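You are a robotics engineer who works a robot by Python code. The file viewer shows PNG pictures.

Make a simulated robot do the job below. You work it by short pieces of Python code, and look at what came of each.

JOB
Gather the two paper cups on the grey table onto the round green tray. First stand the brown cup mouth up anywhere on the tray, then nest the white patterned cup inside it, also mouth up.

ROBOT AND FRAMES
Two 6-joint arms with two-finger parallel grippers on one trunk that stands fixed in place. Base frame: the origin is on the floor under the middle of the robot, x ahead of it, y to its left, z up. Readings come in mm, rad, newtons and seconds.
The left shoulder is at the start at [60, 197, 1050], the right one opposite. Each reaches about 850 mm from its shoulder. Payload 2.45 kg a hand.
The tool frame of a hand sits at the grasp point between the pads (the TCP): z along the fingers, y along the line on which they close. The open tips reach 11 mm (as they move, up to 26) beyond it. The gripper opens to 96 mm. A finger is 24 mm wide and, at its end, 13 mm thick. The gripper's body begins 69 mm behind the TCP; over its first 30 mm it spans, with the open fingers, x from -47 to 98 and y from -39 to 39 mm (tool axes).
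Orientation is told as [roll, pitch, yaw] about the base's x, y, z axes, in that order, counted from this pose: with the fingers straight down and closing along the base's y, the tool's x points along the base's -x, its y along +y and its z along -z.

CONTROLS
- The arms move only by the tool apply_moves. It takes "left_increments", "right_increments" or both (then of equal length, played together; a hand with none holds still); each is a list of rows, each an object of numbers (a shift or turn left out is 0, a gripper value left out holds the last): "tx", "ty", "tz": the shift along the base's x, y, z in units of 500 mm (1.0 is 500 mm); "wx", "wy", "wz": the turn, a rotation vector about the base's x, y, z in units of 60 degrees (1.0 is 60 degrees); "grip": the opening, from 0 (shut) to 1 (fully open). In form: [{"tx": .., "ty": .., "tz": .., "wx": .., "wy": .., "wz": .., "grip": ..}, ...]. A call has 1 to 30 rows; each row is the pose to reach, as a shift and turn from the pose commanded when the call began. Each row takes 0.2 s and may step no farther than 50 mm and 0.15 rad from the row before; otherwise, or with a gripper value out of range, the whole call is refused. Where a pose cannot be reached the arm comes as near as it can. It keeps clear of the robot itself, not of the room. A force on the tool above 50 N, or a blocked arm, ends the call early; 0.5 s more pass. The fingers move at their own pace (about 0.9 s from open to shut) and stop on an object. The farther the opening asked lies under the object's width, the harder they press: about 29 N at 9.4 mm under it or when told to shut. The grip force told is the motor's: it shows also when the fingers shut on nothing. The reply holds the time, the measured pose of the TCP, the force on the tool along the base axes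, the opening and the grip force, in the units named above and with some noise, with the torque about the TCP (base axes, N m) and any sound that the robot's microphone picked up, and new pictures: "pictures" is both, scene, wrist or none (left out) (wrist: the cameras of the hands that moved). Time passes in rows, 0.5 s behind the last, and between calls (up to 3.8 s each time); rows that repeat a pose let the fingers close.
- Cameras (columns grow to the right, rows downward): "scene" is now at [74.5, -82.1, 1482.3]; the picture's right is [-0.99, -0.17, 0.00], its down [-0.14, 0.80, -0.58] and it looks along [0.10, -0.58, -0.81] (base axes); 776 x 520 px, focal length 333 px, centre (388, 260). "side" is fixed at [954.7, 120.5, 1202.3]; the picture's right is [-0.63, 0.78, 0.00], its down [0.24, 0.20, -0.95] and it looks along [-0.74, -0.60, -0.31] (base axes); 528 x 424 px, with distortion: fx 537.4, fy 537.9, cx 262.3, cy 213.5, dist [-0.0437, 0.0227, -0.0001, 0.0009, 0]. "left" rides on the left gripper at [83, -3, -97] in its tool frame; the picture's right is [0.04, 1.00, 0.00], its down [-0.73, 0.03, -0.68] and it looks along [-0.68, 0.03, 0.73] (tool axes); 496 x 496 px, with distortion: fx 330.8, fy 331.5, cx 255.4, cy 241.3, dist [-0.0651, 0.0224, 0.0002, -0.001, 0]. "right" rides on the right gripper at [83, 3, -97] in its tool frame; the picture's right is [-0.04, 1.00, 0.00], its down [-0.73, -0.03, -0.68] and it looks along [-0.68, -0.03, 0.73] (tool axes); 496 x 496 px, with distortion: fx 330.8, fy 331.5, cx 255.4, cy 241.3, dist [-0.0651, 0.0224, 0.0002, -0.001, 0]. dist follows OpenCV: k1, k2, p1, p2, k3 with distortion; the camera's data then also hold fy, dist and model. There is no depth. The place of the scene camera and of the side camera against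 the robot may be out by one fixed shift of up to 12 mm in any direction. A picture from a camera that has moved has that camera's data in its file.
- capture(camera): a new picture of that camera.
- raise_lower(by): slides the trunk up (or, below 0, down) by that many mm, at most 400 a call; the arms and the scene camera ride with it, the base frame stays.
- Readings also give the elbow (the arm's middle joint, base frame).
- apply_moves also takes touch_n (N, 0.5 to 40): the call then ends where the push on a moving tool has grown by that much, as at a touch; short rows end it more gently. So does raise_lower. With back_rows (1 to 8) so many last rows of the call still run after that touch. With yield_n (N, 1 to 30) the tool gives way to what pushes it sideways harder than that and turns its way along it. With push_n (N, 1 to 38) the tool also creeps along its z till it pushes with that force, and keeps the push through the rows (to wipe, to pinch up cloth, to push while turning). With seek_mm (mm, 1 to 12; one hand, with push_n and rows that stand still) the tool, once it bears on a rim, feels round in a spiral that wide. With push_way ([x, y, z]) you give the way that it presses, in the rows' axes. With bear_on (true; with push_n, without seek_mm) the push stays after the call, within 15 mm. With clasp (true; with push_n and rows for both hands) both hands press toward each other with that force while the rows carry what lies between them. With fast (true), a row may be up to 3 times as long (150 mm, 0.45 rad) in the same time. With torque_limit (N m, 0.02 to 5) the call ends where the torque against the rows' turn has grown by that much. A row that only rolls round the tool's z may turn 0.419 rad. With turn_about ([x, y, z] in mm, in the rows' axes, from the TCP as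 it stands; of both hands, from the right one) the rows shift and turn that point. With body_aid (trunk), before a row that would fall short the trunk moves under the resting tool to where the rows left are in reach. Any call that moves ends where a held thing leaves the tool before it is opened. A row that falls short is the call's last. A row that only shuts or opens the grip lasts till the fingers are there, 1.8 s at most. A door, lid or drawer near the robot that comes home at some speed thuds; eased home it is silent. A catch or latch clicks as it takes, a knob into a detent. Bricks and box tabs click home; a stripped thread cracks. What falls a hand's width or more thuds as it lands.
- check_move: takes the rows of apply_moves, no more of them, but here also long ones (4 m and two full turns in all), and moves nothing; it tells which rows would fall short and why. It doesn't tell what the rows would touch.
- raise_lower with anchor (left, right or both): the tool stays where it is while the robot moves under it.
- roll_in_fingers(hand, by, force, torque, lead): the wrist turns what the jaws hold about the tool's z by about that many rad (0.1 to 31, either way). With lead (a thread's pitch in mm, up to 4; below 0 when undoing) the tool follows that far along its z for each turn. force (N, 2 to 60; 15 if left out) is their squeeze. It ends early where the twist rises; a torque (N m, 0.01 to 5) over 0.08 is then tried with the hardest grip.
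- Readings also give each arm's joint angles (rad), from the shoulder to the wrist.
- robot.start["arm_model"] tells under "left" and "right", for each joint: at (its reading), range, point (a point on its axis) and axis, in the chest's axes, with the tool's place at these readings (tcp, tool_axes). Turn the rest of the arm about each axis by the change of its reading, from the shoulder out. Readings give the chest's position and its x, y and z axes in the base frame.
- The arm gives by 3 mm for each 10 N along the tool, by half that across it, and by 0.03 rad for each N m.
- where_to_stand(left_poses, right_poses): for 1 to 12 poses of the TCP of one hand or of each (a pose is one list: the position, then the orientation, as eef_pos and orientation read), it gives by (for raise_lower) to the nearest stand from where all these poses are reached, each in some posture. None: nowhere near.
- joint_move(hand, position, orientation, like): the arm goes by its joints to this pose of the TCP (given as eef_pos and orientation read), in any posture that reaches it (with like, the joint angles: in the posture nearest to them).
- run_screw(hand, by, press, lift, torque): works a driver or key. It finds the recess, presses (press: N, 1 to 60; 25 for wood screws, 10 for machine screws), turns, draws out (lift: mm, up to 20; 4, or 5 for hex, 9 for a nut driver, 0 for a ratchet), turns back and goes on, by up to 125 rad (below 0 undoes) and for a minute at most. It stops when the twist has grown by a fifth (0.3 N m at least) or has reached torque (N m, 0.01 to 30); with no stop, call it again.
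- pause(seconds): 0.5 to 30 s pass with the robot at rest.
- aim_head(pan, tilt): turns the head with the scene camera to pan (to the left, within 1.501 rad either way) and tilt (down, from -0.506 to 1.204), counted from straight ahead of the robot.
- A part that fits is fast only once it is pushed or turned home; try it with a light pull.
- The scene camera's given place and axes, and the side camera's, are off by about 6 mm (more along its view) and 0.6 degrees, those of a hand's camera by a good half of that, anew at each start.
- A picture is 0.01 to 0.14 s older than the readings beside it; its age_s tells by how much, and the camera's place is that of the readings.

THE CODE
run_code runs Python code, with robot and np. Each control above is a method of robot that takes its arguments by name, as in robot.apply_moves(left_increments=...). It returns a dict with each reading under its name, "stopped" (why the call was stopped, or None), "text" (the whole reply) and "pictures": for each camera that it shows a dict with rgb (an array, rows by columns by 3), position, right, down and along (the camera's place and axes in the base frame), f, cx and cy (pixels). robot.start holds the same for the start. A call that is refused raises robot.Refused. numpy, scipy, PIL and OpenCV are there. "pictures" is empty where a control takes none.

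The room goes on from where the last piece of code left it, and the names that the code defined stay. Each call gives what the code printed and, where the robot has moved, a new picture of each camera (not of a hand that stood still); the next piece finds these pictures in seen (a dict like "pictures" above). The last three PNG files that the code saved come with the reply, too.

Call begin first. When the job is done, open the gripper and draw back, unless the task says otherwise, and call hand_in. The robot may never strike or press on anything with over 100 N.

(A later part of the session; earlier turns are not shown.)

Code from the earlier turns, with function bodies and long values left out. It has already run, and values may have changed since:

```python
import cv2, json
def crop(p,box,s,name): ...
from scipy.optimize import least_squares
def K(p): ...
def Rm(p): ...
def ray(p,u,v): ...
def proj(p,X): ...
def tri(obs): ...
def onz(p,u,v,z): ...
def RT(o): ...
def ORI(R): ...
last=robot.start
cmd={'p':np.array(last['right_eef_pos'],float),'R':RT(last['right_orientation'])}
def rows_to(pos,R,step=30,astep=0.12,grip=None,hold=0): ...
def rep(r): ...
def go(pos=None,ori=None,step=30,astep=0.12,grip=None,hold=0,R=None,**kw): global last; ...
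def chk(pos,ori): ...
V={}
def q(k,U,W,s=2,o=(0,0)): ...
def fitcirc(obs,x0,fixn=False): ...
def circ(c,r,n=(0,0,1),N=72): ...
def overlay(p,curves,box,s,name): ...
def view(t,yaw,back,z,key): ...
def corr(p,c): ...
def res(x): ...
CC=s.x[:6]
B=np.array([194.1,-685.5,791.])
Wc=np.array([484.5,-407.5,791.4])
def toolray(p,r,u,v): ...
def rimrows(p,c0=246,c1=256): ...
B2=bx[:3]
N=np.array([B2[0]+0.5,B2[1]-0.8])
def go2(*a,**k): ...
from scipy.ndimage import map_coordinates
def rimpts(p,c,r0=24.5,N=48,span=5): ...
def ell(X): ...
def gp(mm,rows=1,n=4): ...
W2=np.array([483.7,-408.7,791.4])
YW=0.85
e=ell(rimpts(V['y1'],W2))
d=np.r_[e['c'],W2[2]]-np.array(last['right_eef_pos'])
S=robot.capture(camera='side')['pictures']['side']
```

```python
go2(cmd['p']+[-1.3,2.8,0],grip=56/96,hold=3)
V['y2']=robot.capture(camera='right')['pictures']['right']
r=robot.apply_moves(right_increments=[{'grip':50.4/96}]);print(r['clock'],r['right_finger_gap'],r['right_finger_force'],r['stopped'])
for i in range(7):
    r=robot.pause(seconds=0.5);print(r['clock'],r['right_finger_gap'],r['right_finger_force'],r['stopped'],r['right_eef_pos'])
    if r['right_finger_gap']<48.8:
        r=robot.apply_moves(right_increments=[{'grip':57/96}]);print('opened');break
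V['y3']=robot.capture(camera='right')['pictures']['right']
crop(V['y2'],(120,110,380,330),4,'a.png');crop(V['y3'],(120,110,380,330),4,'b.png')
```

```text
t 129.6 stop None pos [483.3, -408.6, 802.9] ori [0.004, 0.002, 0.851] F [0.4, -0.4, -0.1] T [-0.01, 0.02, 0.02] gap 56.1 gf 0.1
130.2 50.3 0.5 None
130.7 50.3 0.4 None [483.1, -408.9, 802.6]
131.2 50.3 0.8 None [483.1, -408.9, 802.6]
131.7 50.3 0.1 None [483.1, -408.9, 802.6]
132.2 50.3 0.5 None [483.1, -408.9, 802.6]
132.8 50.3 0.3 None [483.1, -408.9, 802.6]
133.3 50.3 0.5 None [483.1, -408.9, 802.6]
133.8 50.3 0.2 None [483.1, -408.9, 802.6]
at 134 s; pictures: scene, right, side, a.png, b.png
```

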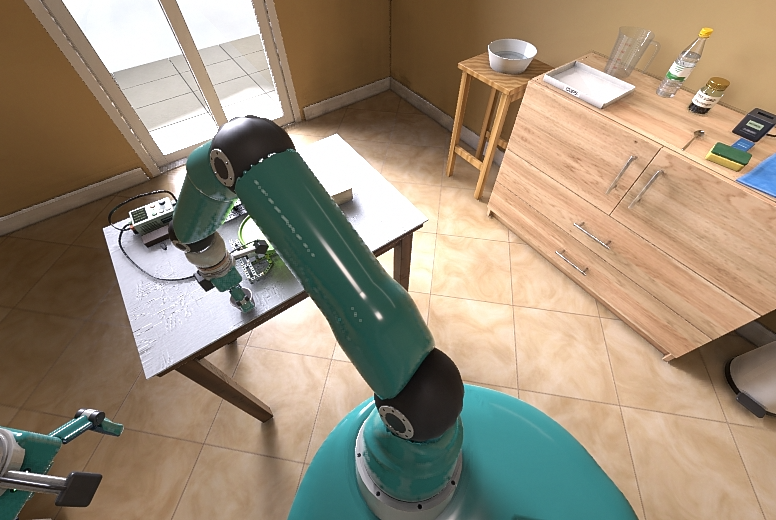

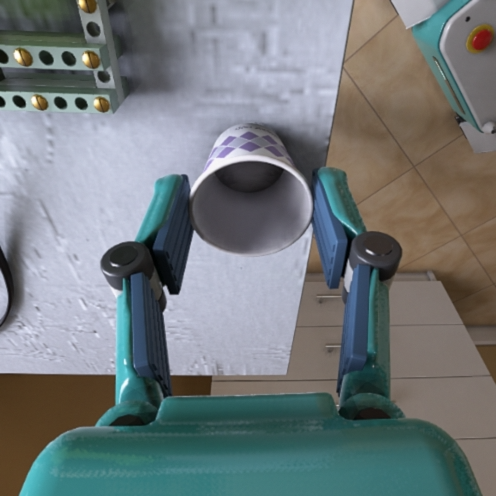

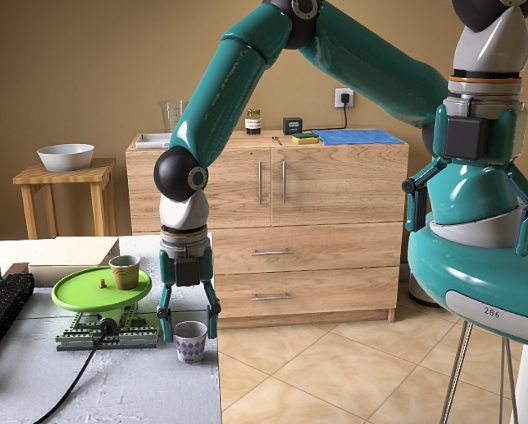

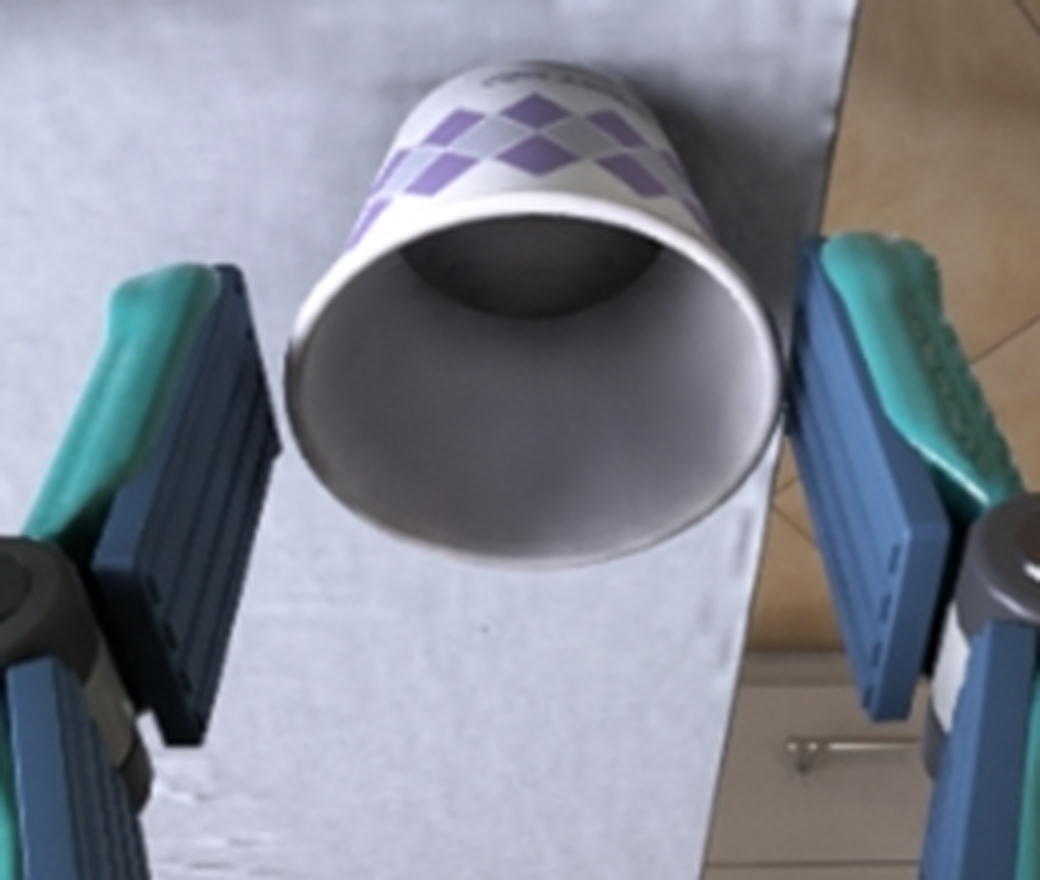

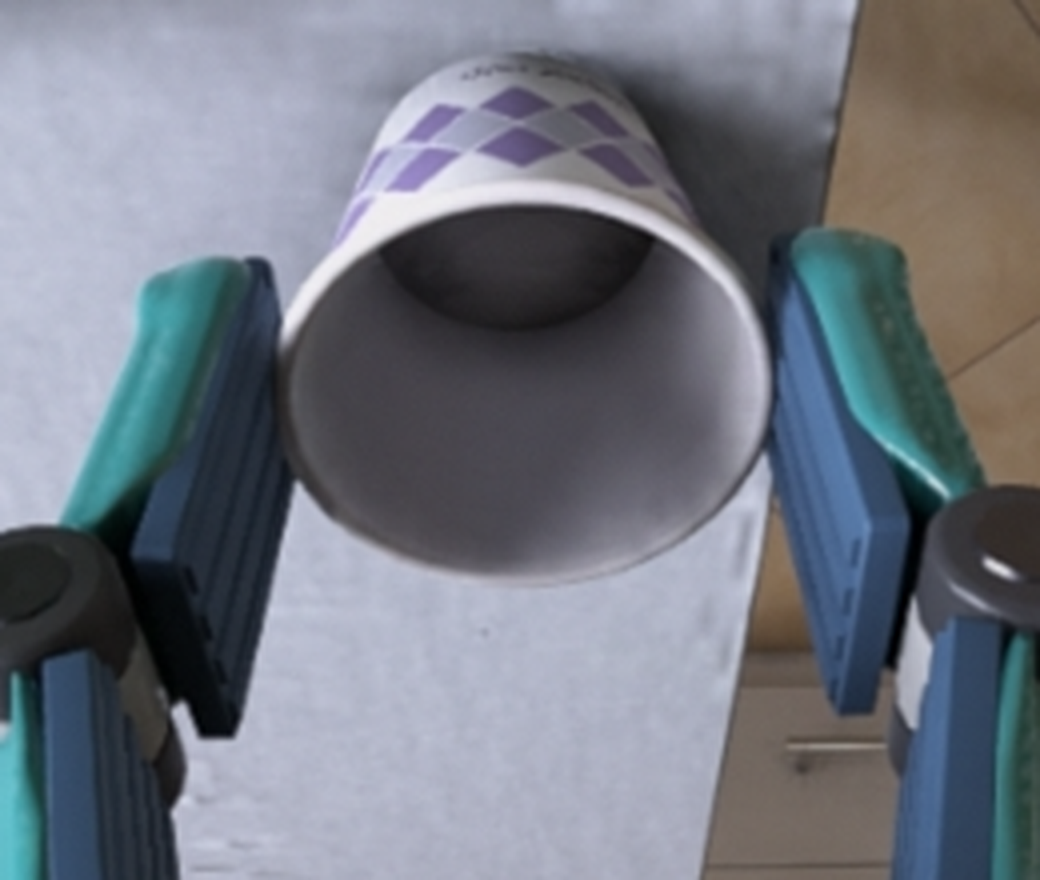

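```python
ref=V['y3'];gpose=(np.array(r['right_eef_pos']),RT(r['right_orientation']))
def shift(p,ref=None):
    a=cv2.cvtColor((ref or V['y3'])['rgb'],cv2.COLOR_RGB2GRAY).astype(np.float32);b=cv2.cvtColor(p['rgb'],cv2.COLOR_RGB2GRAY).astype(np.float32)
    t=a[132:185,228:278];m=cv2.matchTemplate(b[117:200,218:288],t,cv2.TM_CCOEFF_NORMED);i,j=np.unravel_index(m.argmax(),m.shape);return (int(j-10),int(i-15),round(float(m.max()),2))
go2(cmd['p']+[0,0,6],step=1.5,hold=2)
for i in range(3):
    r=robot.pause(seconds=2);pc=robot.capture(camera='right')['pictures']['right'];print(r['right_finger_gap'],r['right_finger_force'],shift(pc))
S=robot.capture(camera='side')['pictures']['side']
crop(pc,(120,110,380,330),4,'a.png');crop(S,(140,280,240,380),8,'c.png')
```

```text
t 135.0 stop None pos [482.4, -407.3, 809.0] ori [0.006, 0.002, 0.851] F [0.0, 0.3, -0.4] T [-0.03, -0.01, 0.03] gap 50.3 gf 0.5
50.3 0.6 (0, 0, 1.0)
50.3 0.8 (0, 0, 1.0)
50.3 0.6 (0, 0, 1.0)
at 141 s; pictures: scene, right, side, a.png, c.png
```

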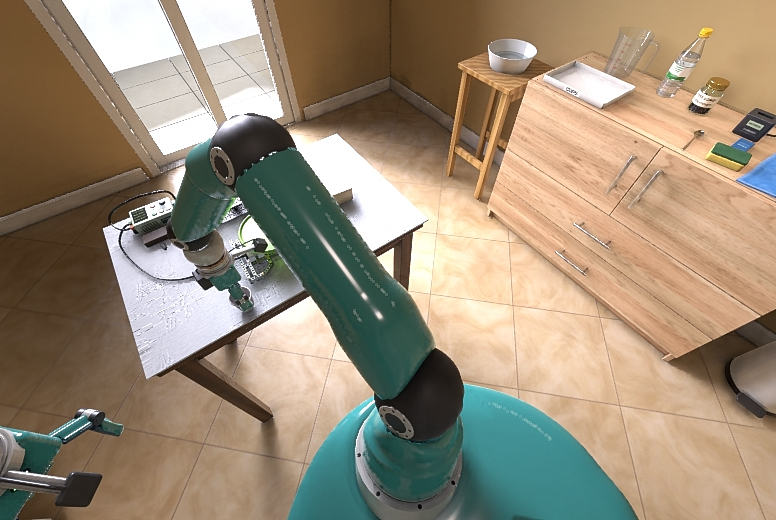

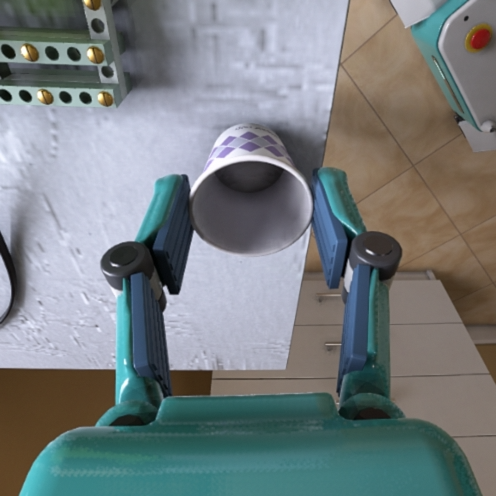

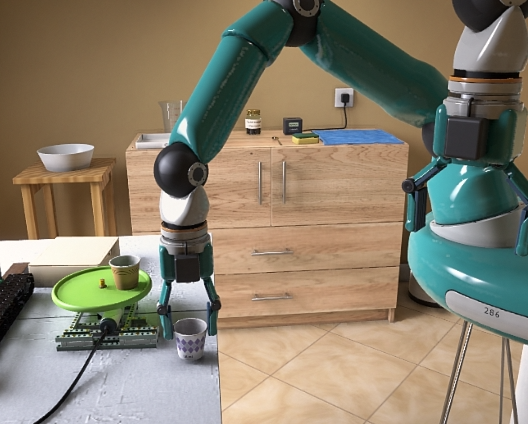

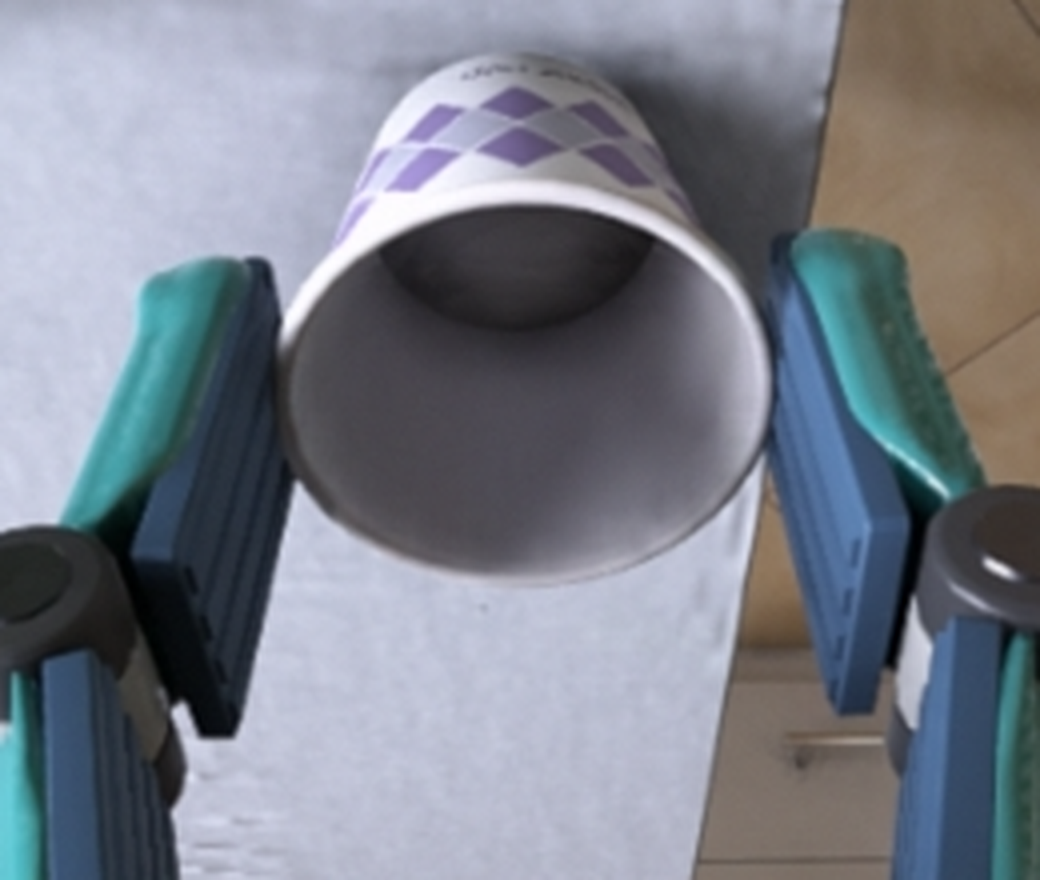

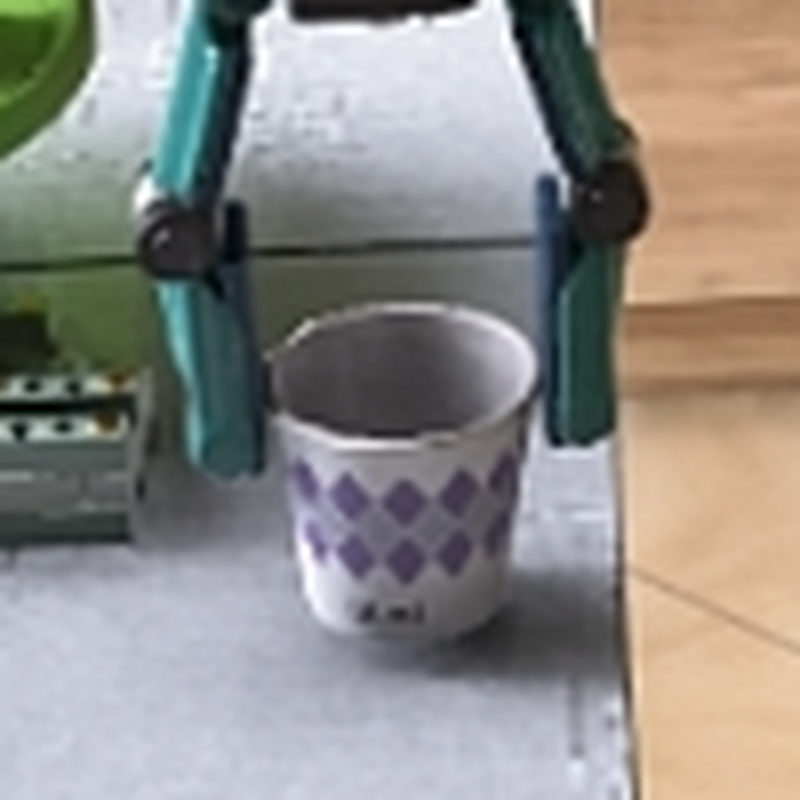

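```python
ow=[q('y3',U,W,4,(120,110)) for U,W in [(525,194),(286,385),(767,380),(530,580),(350,262),(700,250),(360,530),(700,522)]]
wx,e=fitcirc([(corr(p,CC),u,v) for p,u,v in ow]+[],[483,-408,791.4,24.3],True) if False else (None,None)
X=np.array([onz(corr(p,CC),u,v,791.4) for p,u,v in ow]);e=ell(X);print(e)
off=np.r_[e['c'],791.4]-gpose[0];print('off',off)
def held():
    pc=robot.capture(camera='right')['pictures']['right'];s=shift(pc);print('shift',s)
    if abs(s[1])>3 or s[2]<0.6: raise RuntimeError('moved')
    return pc
go2([490,-416,835],step=4,hold=1);held()
go2([490,-420,930],step=6,hold=1);held()
N=B2[:2]-off[:2];print(N)
go2([N[0],N[1],930],step=7,hold=1);held()
go2([N[0],N[1],910],step=4,hold=3);pc=held()
S=robot.capture(camera='side')['pictures']['side']
tp=np.array(last['right_eef_pos'])
overlay(corr(pc,CC),[circ(B2,24.7),circ(tp+off+[0,0,-47],17.5)],(130,60,370,280),4,'a.png');crop(S,(70,190,180,310),8,'c.png')
```

```text
{'c': array([ 483.5, -407.3]), 'dmax': np.float64(49.6), 'dmin': np.float64(48.7), 'longaxis': np.float64(0.04), 'mad': np.float64(0.12)}
off [  0.4   1.6 -11.2]
t 143.0 stop None pos [490.4, -418.0, 834.1] ori [0.004, 0.002, 0.851] F [-0.4, -0.1, 0.3] T [0.0, 0.01, 0.02] gap 50.3 gf 0.3
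shift (0, 0, 0.98)
t 146.6 stop None pos [490.0, -421.2, 929.6] ori [0.004, 0.002, 0.851] F [0.1, -1.1, 1.3] T [-0.02, 0.01, -0.01] gap 50.3 gf 0.4
shift (0, 0, 0.97)
[ 460.673 -589.022]
t 151.9 stop None pos [461.0, -590.2, 929.1] ori [0.006, 0.002, 0.849] F [0.2, 0.3, -0.3] T [0.0, 0.0, -0.01] gap 50.3 gf 0.5
shift (0, 0, 0.98)
t 153.6 stop None pos [460.5, -591.1, 910.3] ori [0.006, 0.002, 0.851] F [-0.3, -0.6, 0.4] T [0.0, -0.01, 0.0] gap 50.3 gf 0.3
shift (0, 0, 0.98)
at 154 s; pictures: scene, right, side, a.png, c.png
```

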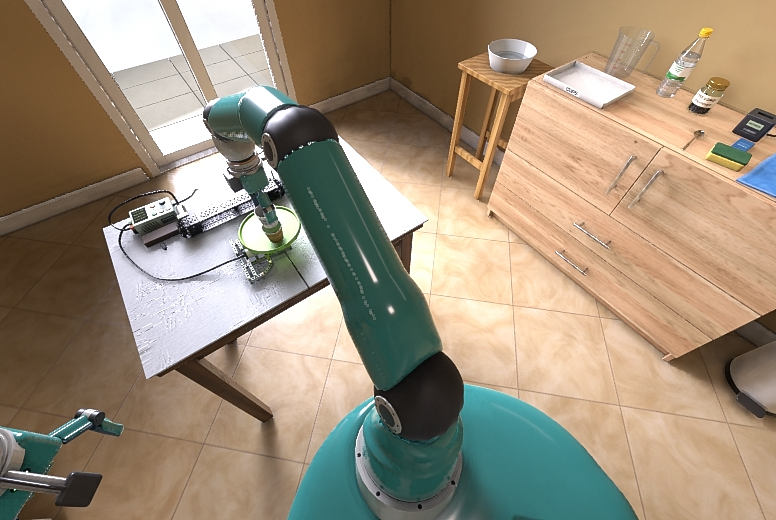

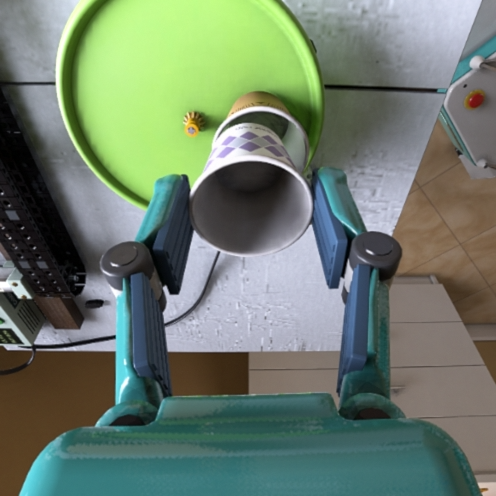

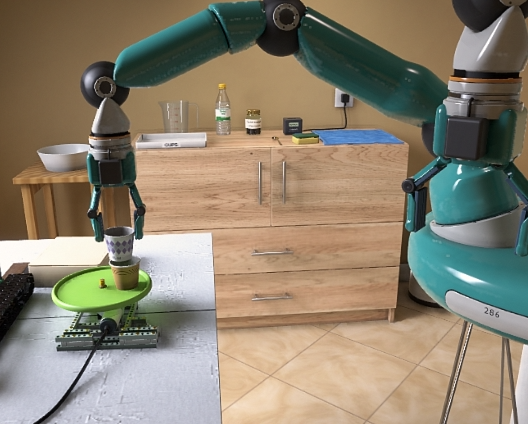

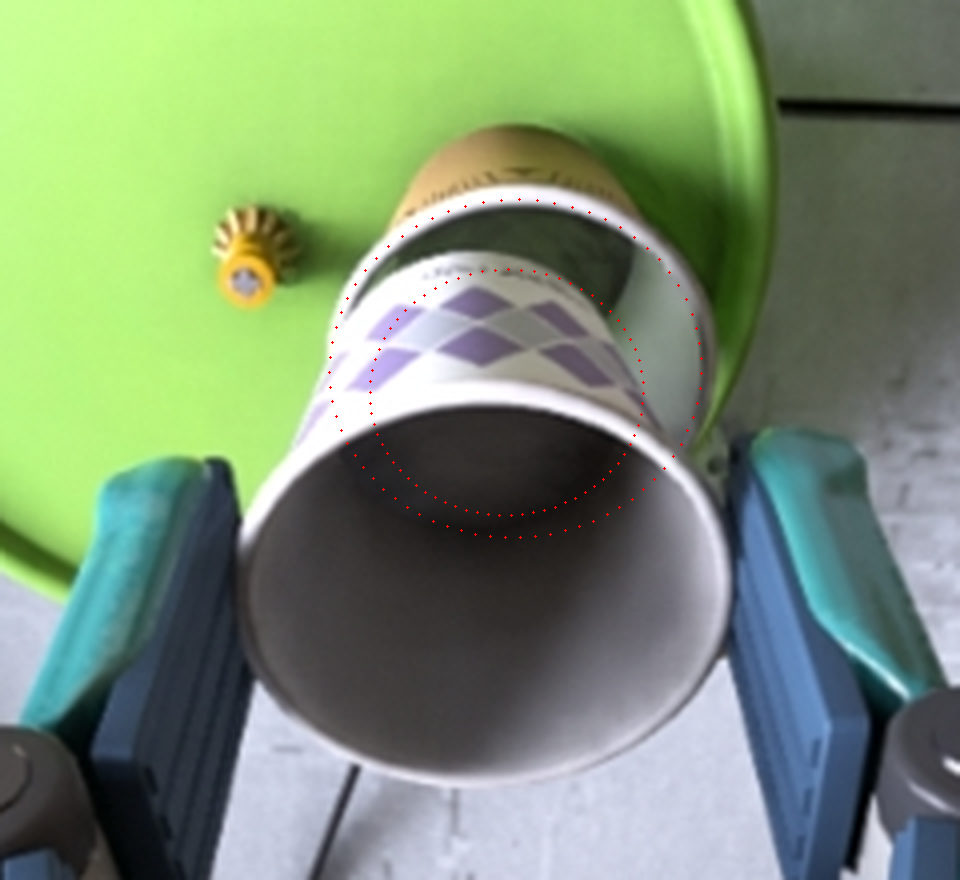

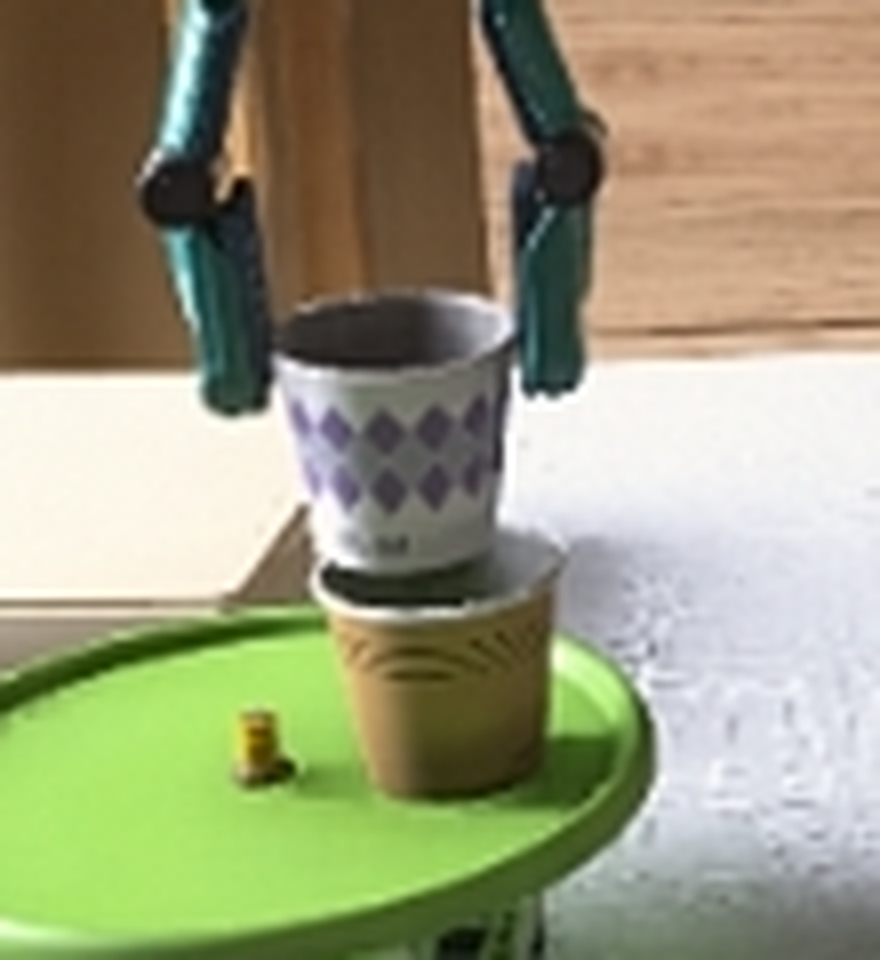

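```python
r=robot.pause(seconds=0.6);pose=(r['right_eef_pos'],r['right_orientation']);pc=robot.capture(camera='right')['pictures']['right'];V['z1']=pc
print(pose,toolray(pc,pose,pc['cx'],pc['cy']))
def tool_on(p,pose,u,v,zt):
    o,d=toolray(corr(p,CC),pose,u,v);return o+d*(zt-o[2])/d[2]
def fitr(X,r):
    s=least_squares(lambda c:np.hypot(*(X[:,:2]-c).T)-r,X[:,:2].mean(0)-[r/2,0]);return s.x.round(1),np.abs(s.fun).max().round(1)
def cv_(L,o=(130,60),s=4): return [(o[0]+(U+.5)/s-.5,o[1]+(W+.5)/s-.5) for U,W in L]
zt=pose[0][2]-B2[2]
print('brown rim',fitr(np.array([tool_on(pc,pose,u,v,zt) for u,v in cv_([(520,196),(400,232),(345,305),(640,232),(708,350),(695,430)])]),24.7))
print('white rim',fitr(np.array([tool_on(pc,pose,u,v,11.2) for u,v in cv_([(485,394),(246,585),(727,580),(490,780),(310,462),(660,450)])]),24.3))
print('white foot',fitr(np.array([tool_on(pc,pose,u,v,58.2) for u,v in cv_([(475,251),(400,270),(550,272),(365,300),(588,302)])]),17.5))
crop(pc,(190,80,330,200),7,'a.png')
```

```text
([460.5, -591.0, 910.5], [0.006, 0.002, 0.851]) (array([ 83.273,   1.131, -93.729]), array([-0.678, -0.029,  0.735]))
brown rim (array([-2.7,  2.4]), np.float64(0.4))
white rim (array([ 1. , -1.8]), np.float64(0.4))
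white foot (array([ 0.9, -3.4]), np.float64(0.1))
at 154 s; pictures: scene, side, a.png
```

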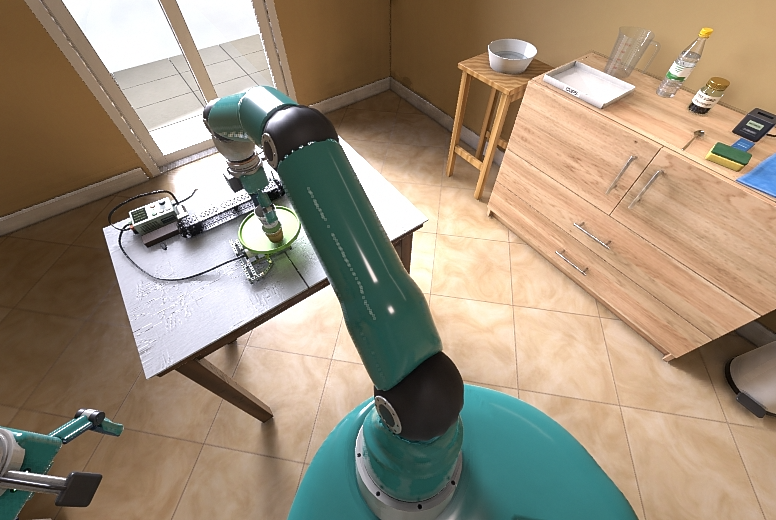

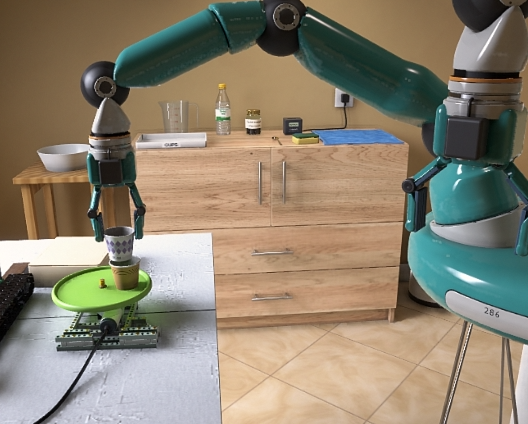

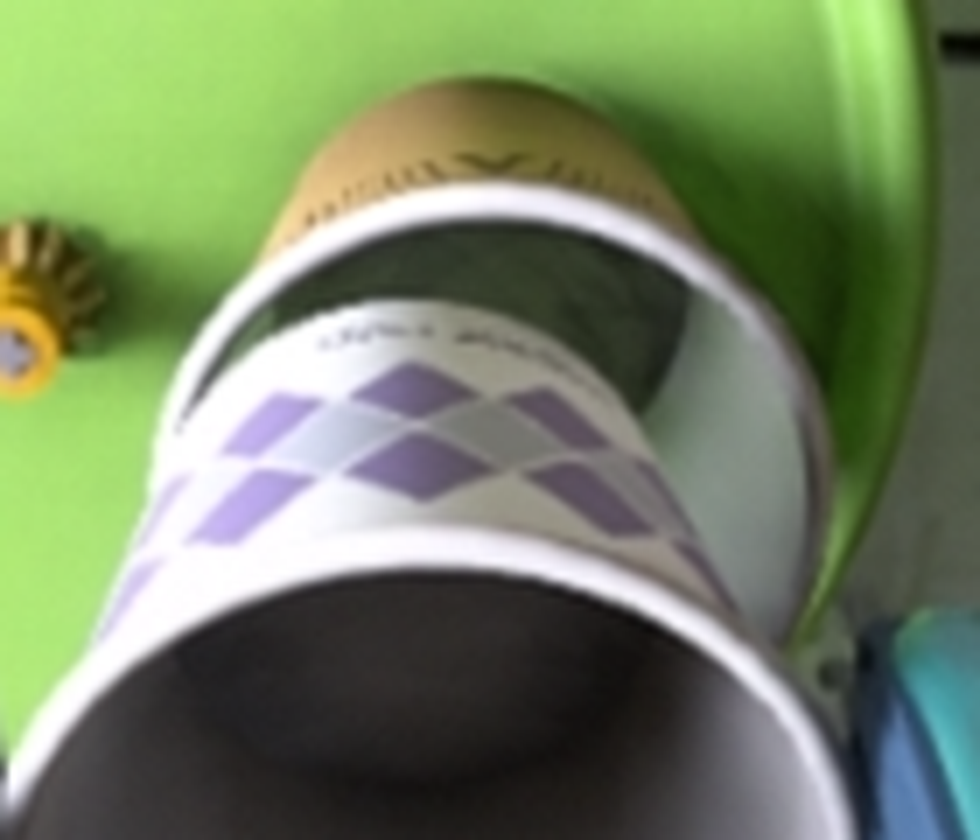

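```python
go2(cmd['p']+[-1.2,5.9,0],step=2,hold=2)
go2(cmd['p']+[0,0,-19],step=3,hold=3);pc=held();V['z2']=pc;pose=(last['right_eef_pos'],last['right_orientation'])
S=robot.capture(camera='side')['pictures']['side']
crop(pc,(130,60,370,280),4,'a.png');crop(S,(70,190,180,310),8,'c.png')
```

```text
t 155.5 stop None pos [458.7, -584.4, 909.1] ori [0.004, 0.002, 0.851] F [-0.1, 0.5, 0.1] T [-0.02, -0.02, -0.03] gap 50.3 gf 1.3
t 157.6 stop None pos [459.3, -583.9, 890.4] ori [0.006, 0.002, 0.851] F [0.6, -0.3, 0.0] T [0.02, 0.01, 0.0] gap 50.3 gf 0.6
shift (0, 0, 0.98)
at 158 s; pictures: scene, right, side, a.png, c.png
```

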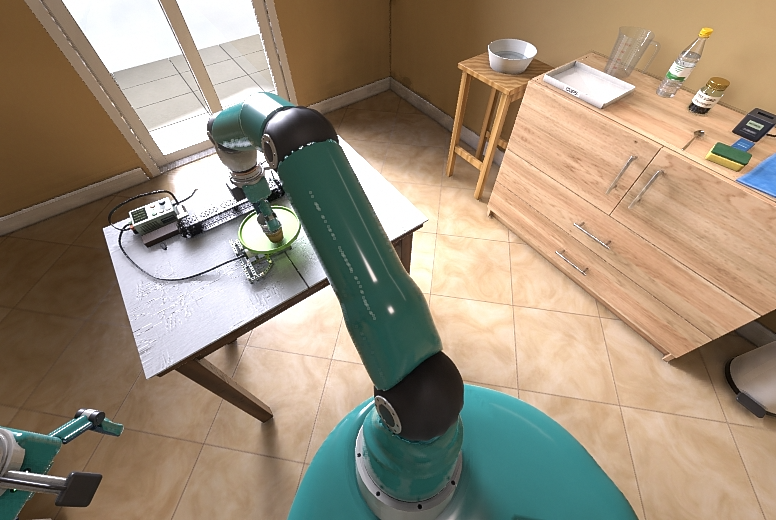

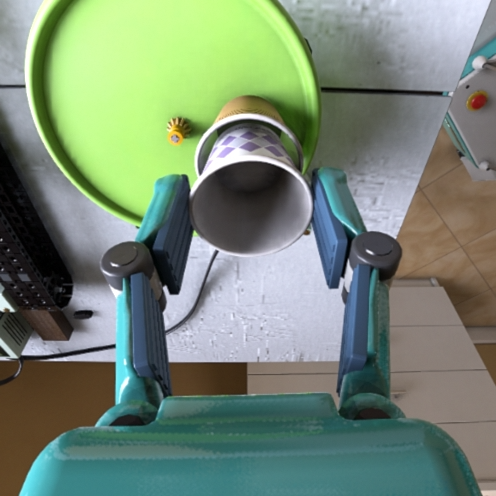

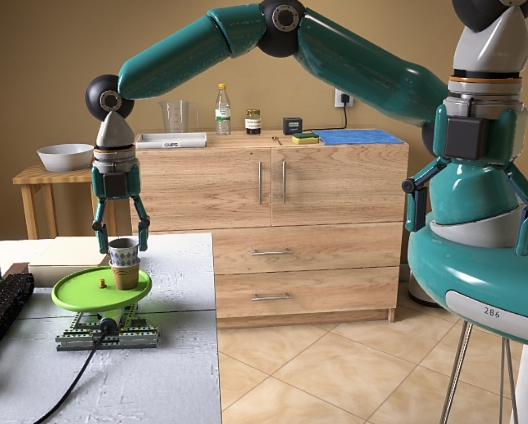

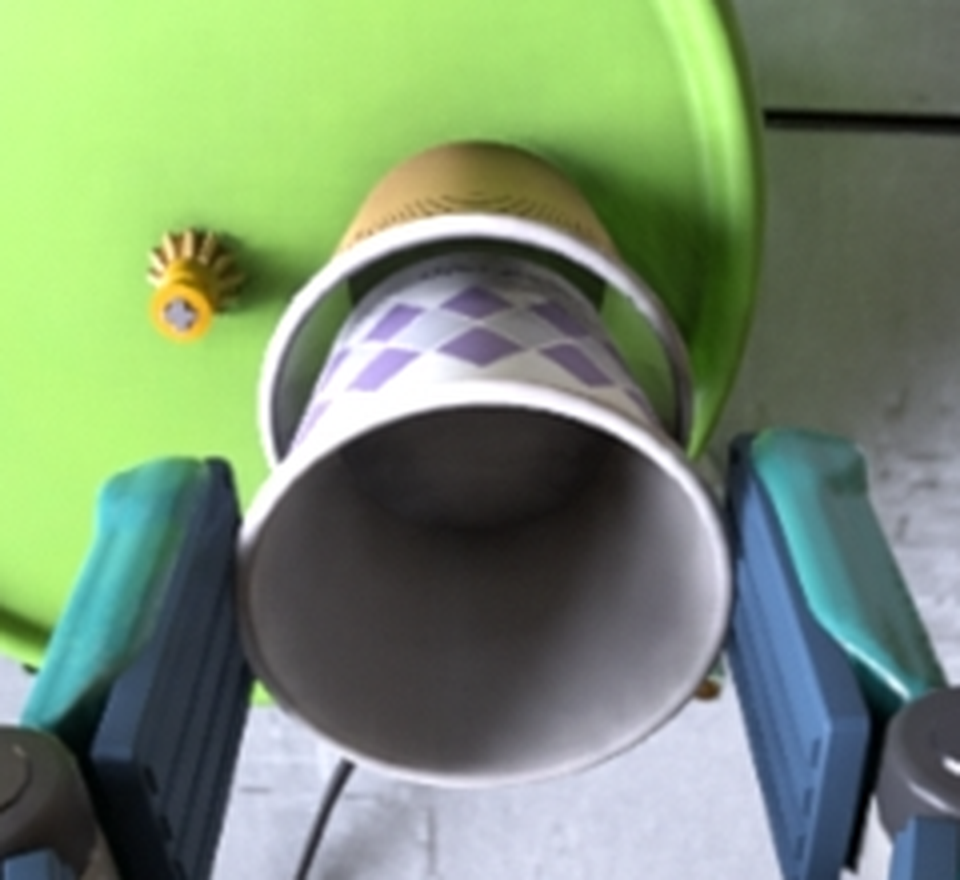

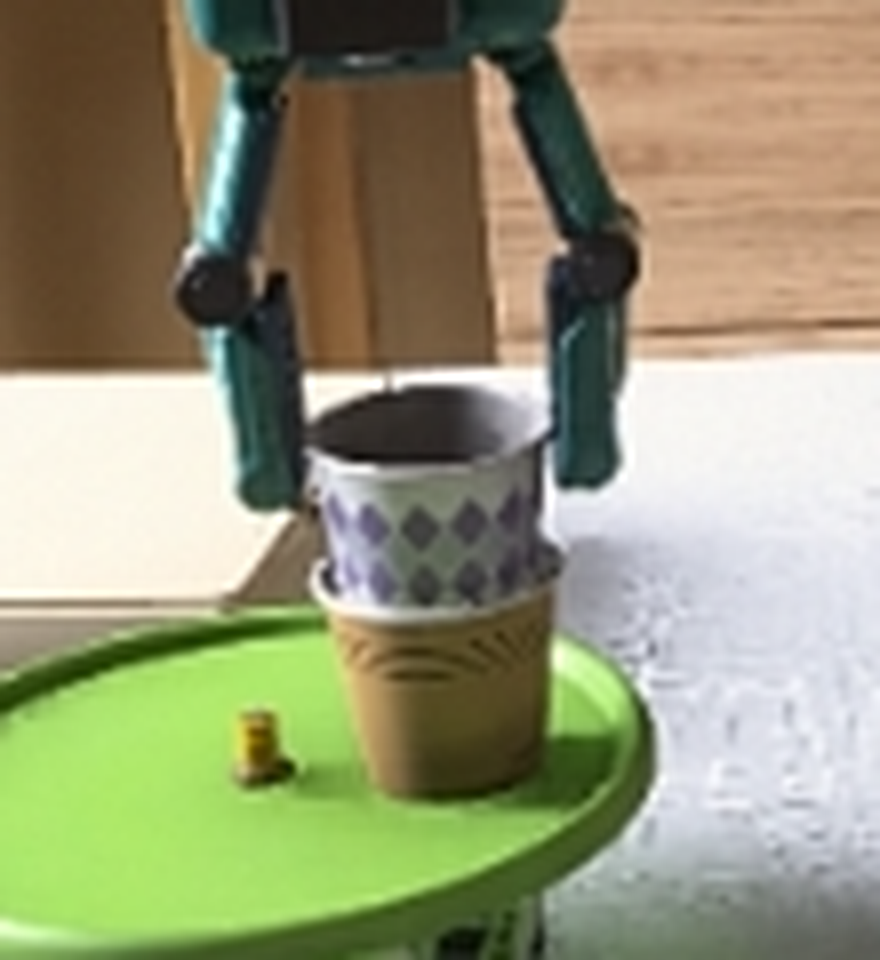

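```python
zt=pose[0][2]-B2[2]
b,_=fitr(np.array([tool_on(pc,pose,u,v,zt) for u,v in cv_([(478,226),(350,262),(285,335),(268,410),(610,265),(668,335),(683,400)])]),24.7);print('brown',b,_)
w,_=fitr(np.array([tool_on(pc,pose,u,v,11.2) for u,v in cv_([(485,394),(246,585),(727,580),(490,780),(310,462),(660,450)])]),24.3);print('white',w,_)
d=np.r_[b-w+[0,0.4],0];print(d)
d=np.clip(d,-1.5,1.5)
go2(cmd['p']+cmd['R']@d+[0,0,-18],step=2,hold=3);pc=held();V['z3']=pc;pose=(last['right_eef_pos'],last['right_orientation'])
S=robot.capture(camera='side')['pictures']['side']
crop(pc,(130,60,370,280),4,'a.png');crop(S,(80,215,170,305),10,'c.png')
```

```text
brown [ 2.7 -1.6] 0.3
white [ 1.5 -0.3] 0.3
[ 1.2 -0.9  0. ]
t 160.3 stop None pos [460.3, -585.9, 871.8] ori [0.006, 0.002, 0.851] F [-0.3, -0.4, -0.1] T [-0.01, 0.02, 0.0] gap 50.3 gf 0.5
shift (0, 0, 0.88)
at 160 s; pictures: scene, right, side, a.png, c.png
```

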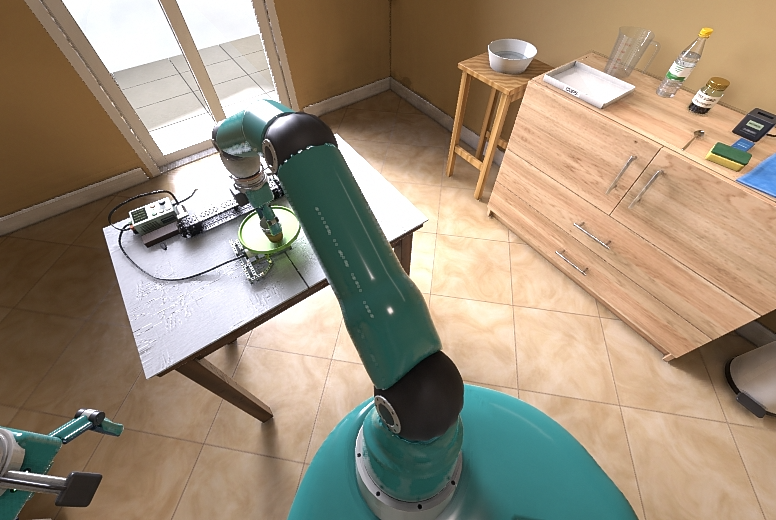

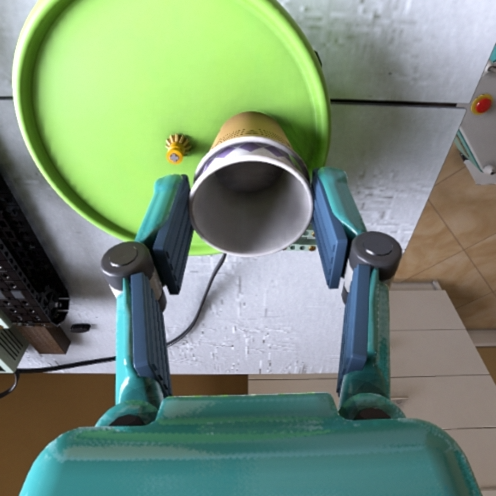

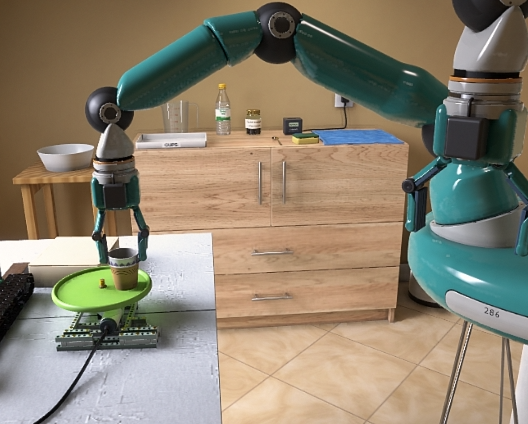

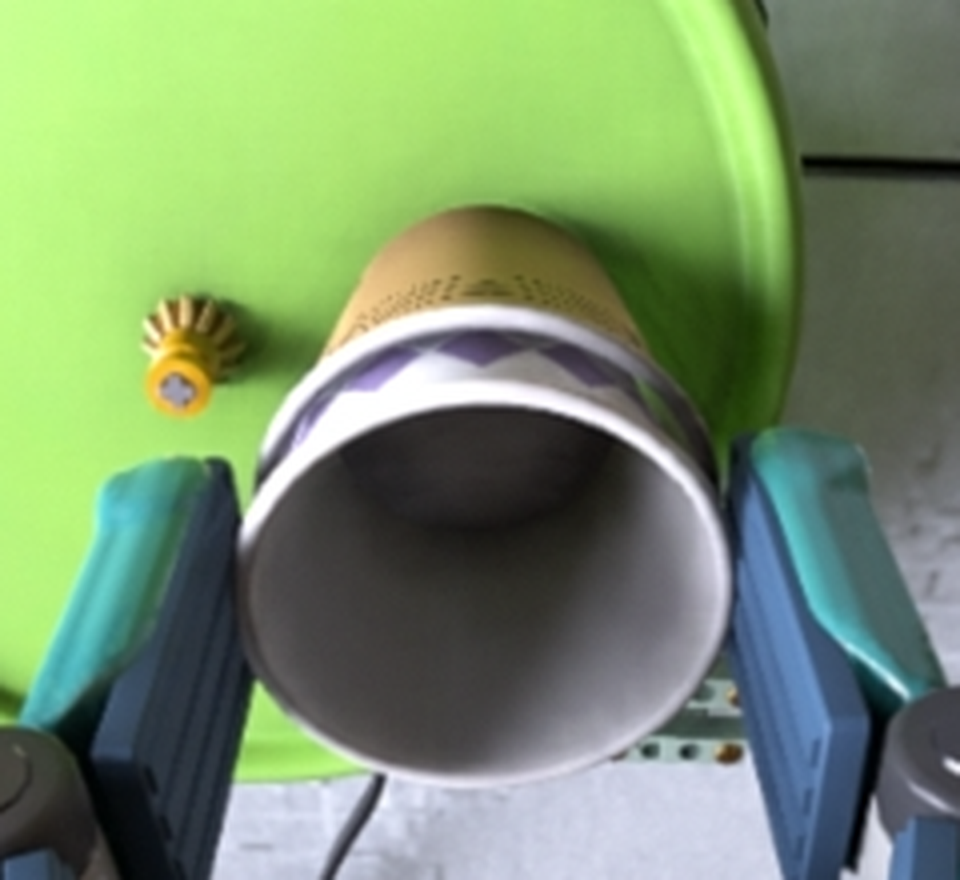

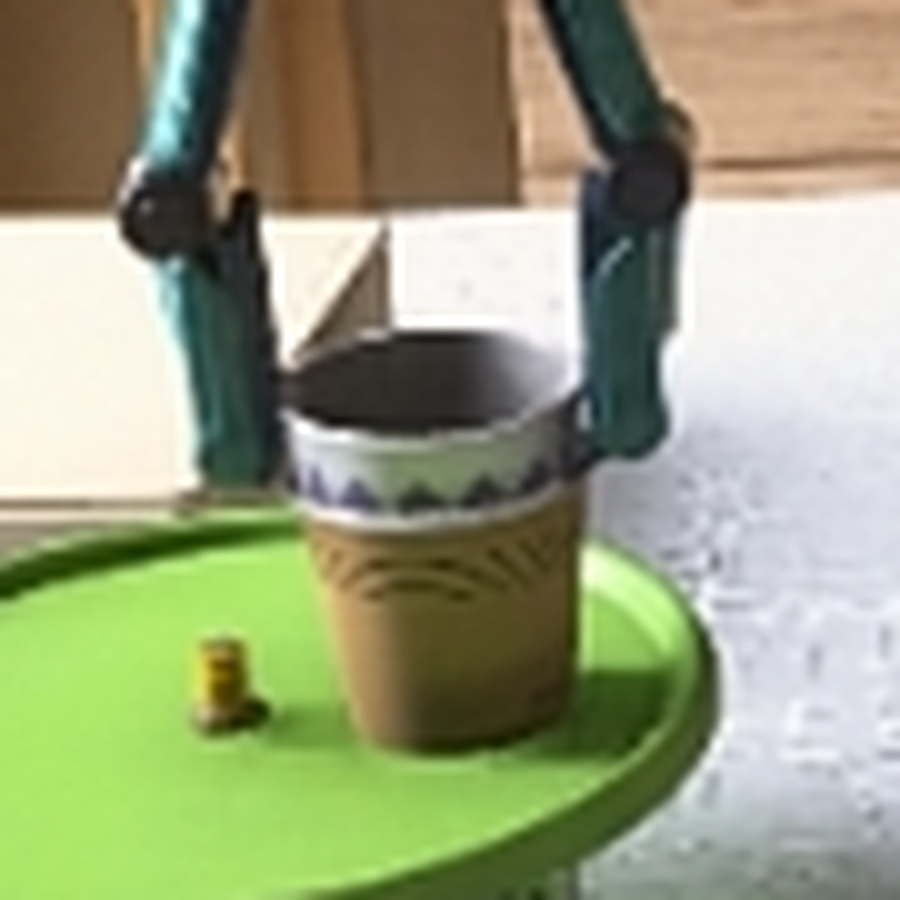

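```python
go2(cmd['p']+[0,0,-3],step=1,hold=2);held()
r=robot.apply_moves(right_increments=[{'grip':55/96}]*3);rep(r)
r=robot.apply_moves(right_increments=[{'grip':72/96}]*3);rep(r)
pc=robot.capture(camera='right')['pictures']['right'];S=robot.capture(camera='side')['pictures']['side']
crop(pc,(130,60,370,280),4,'a.png');crop(S,(80,215,170,305),10,'c.png')
```

```text
t 161.4 stop None pos [459.8, -586.4, 870.1] ori [0.004, 0.002, 0.851] F [-0.1, 0.4, 1.1] T [-0.01, -0.01, -0.02] gap 50.3 gf 0.8
shift (0, 0, 0.89)
t 162.5 stop None pos [459.8, -586.5, 869.0] ori [0.006, 0.002, 0.851] F [0.1, -0.4, -0.5] T [0.0, -0.03, 0.0] gap 55.3 gf 0.1
t 163.5 stop None pos [460.2, -586.6, 869.2] ori [-0.001, -0.004, 0.852] F [0.7, -0.4, -0.9] T [0.03, -0.02, -0.01] gap 72.5 gf 0.1
at 164 s; pictures: scene, right, side, a.png, c.png
```

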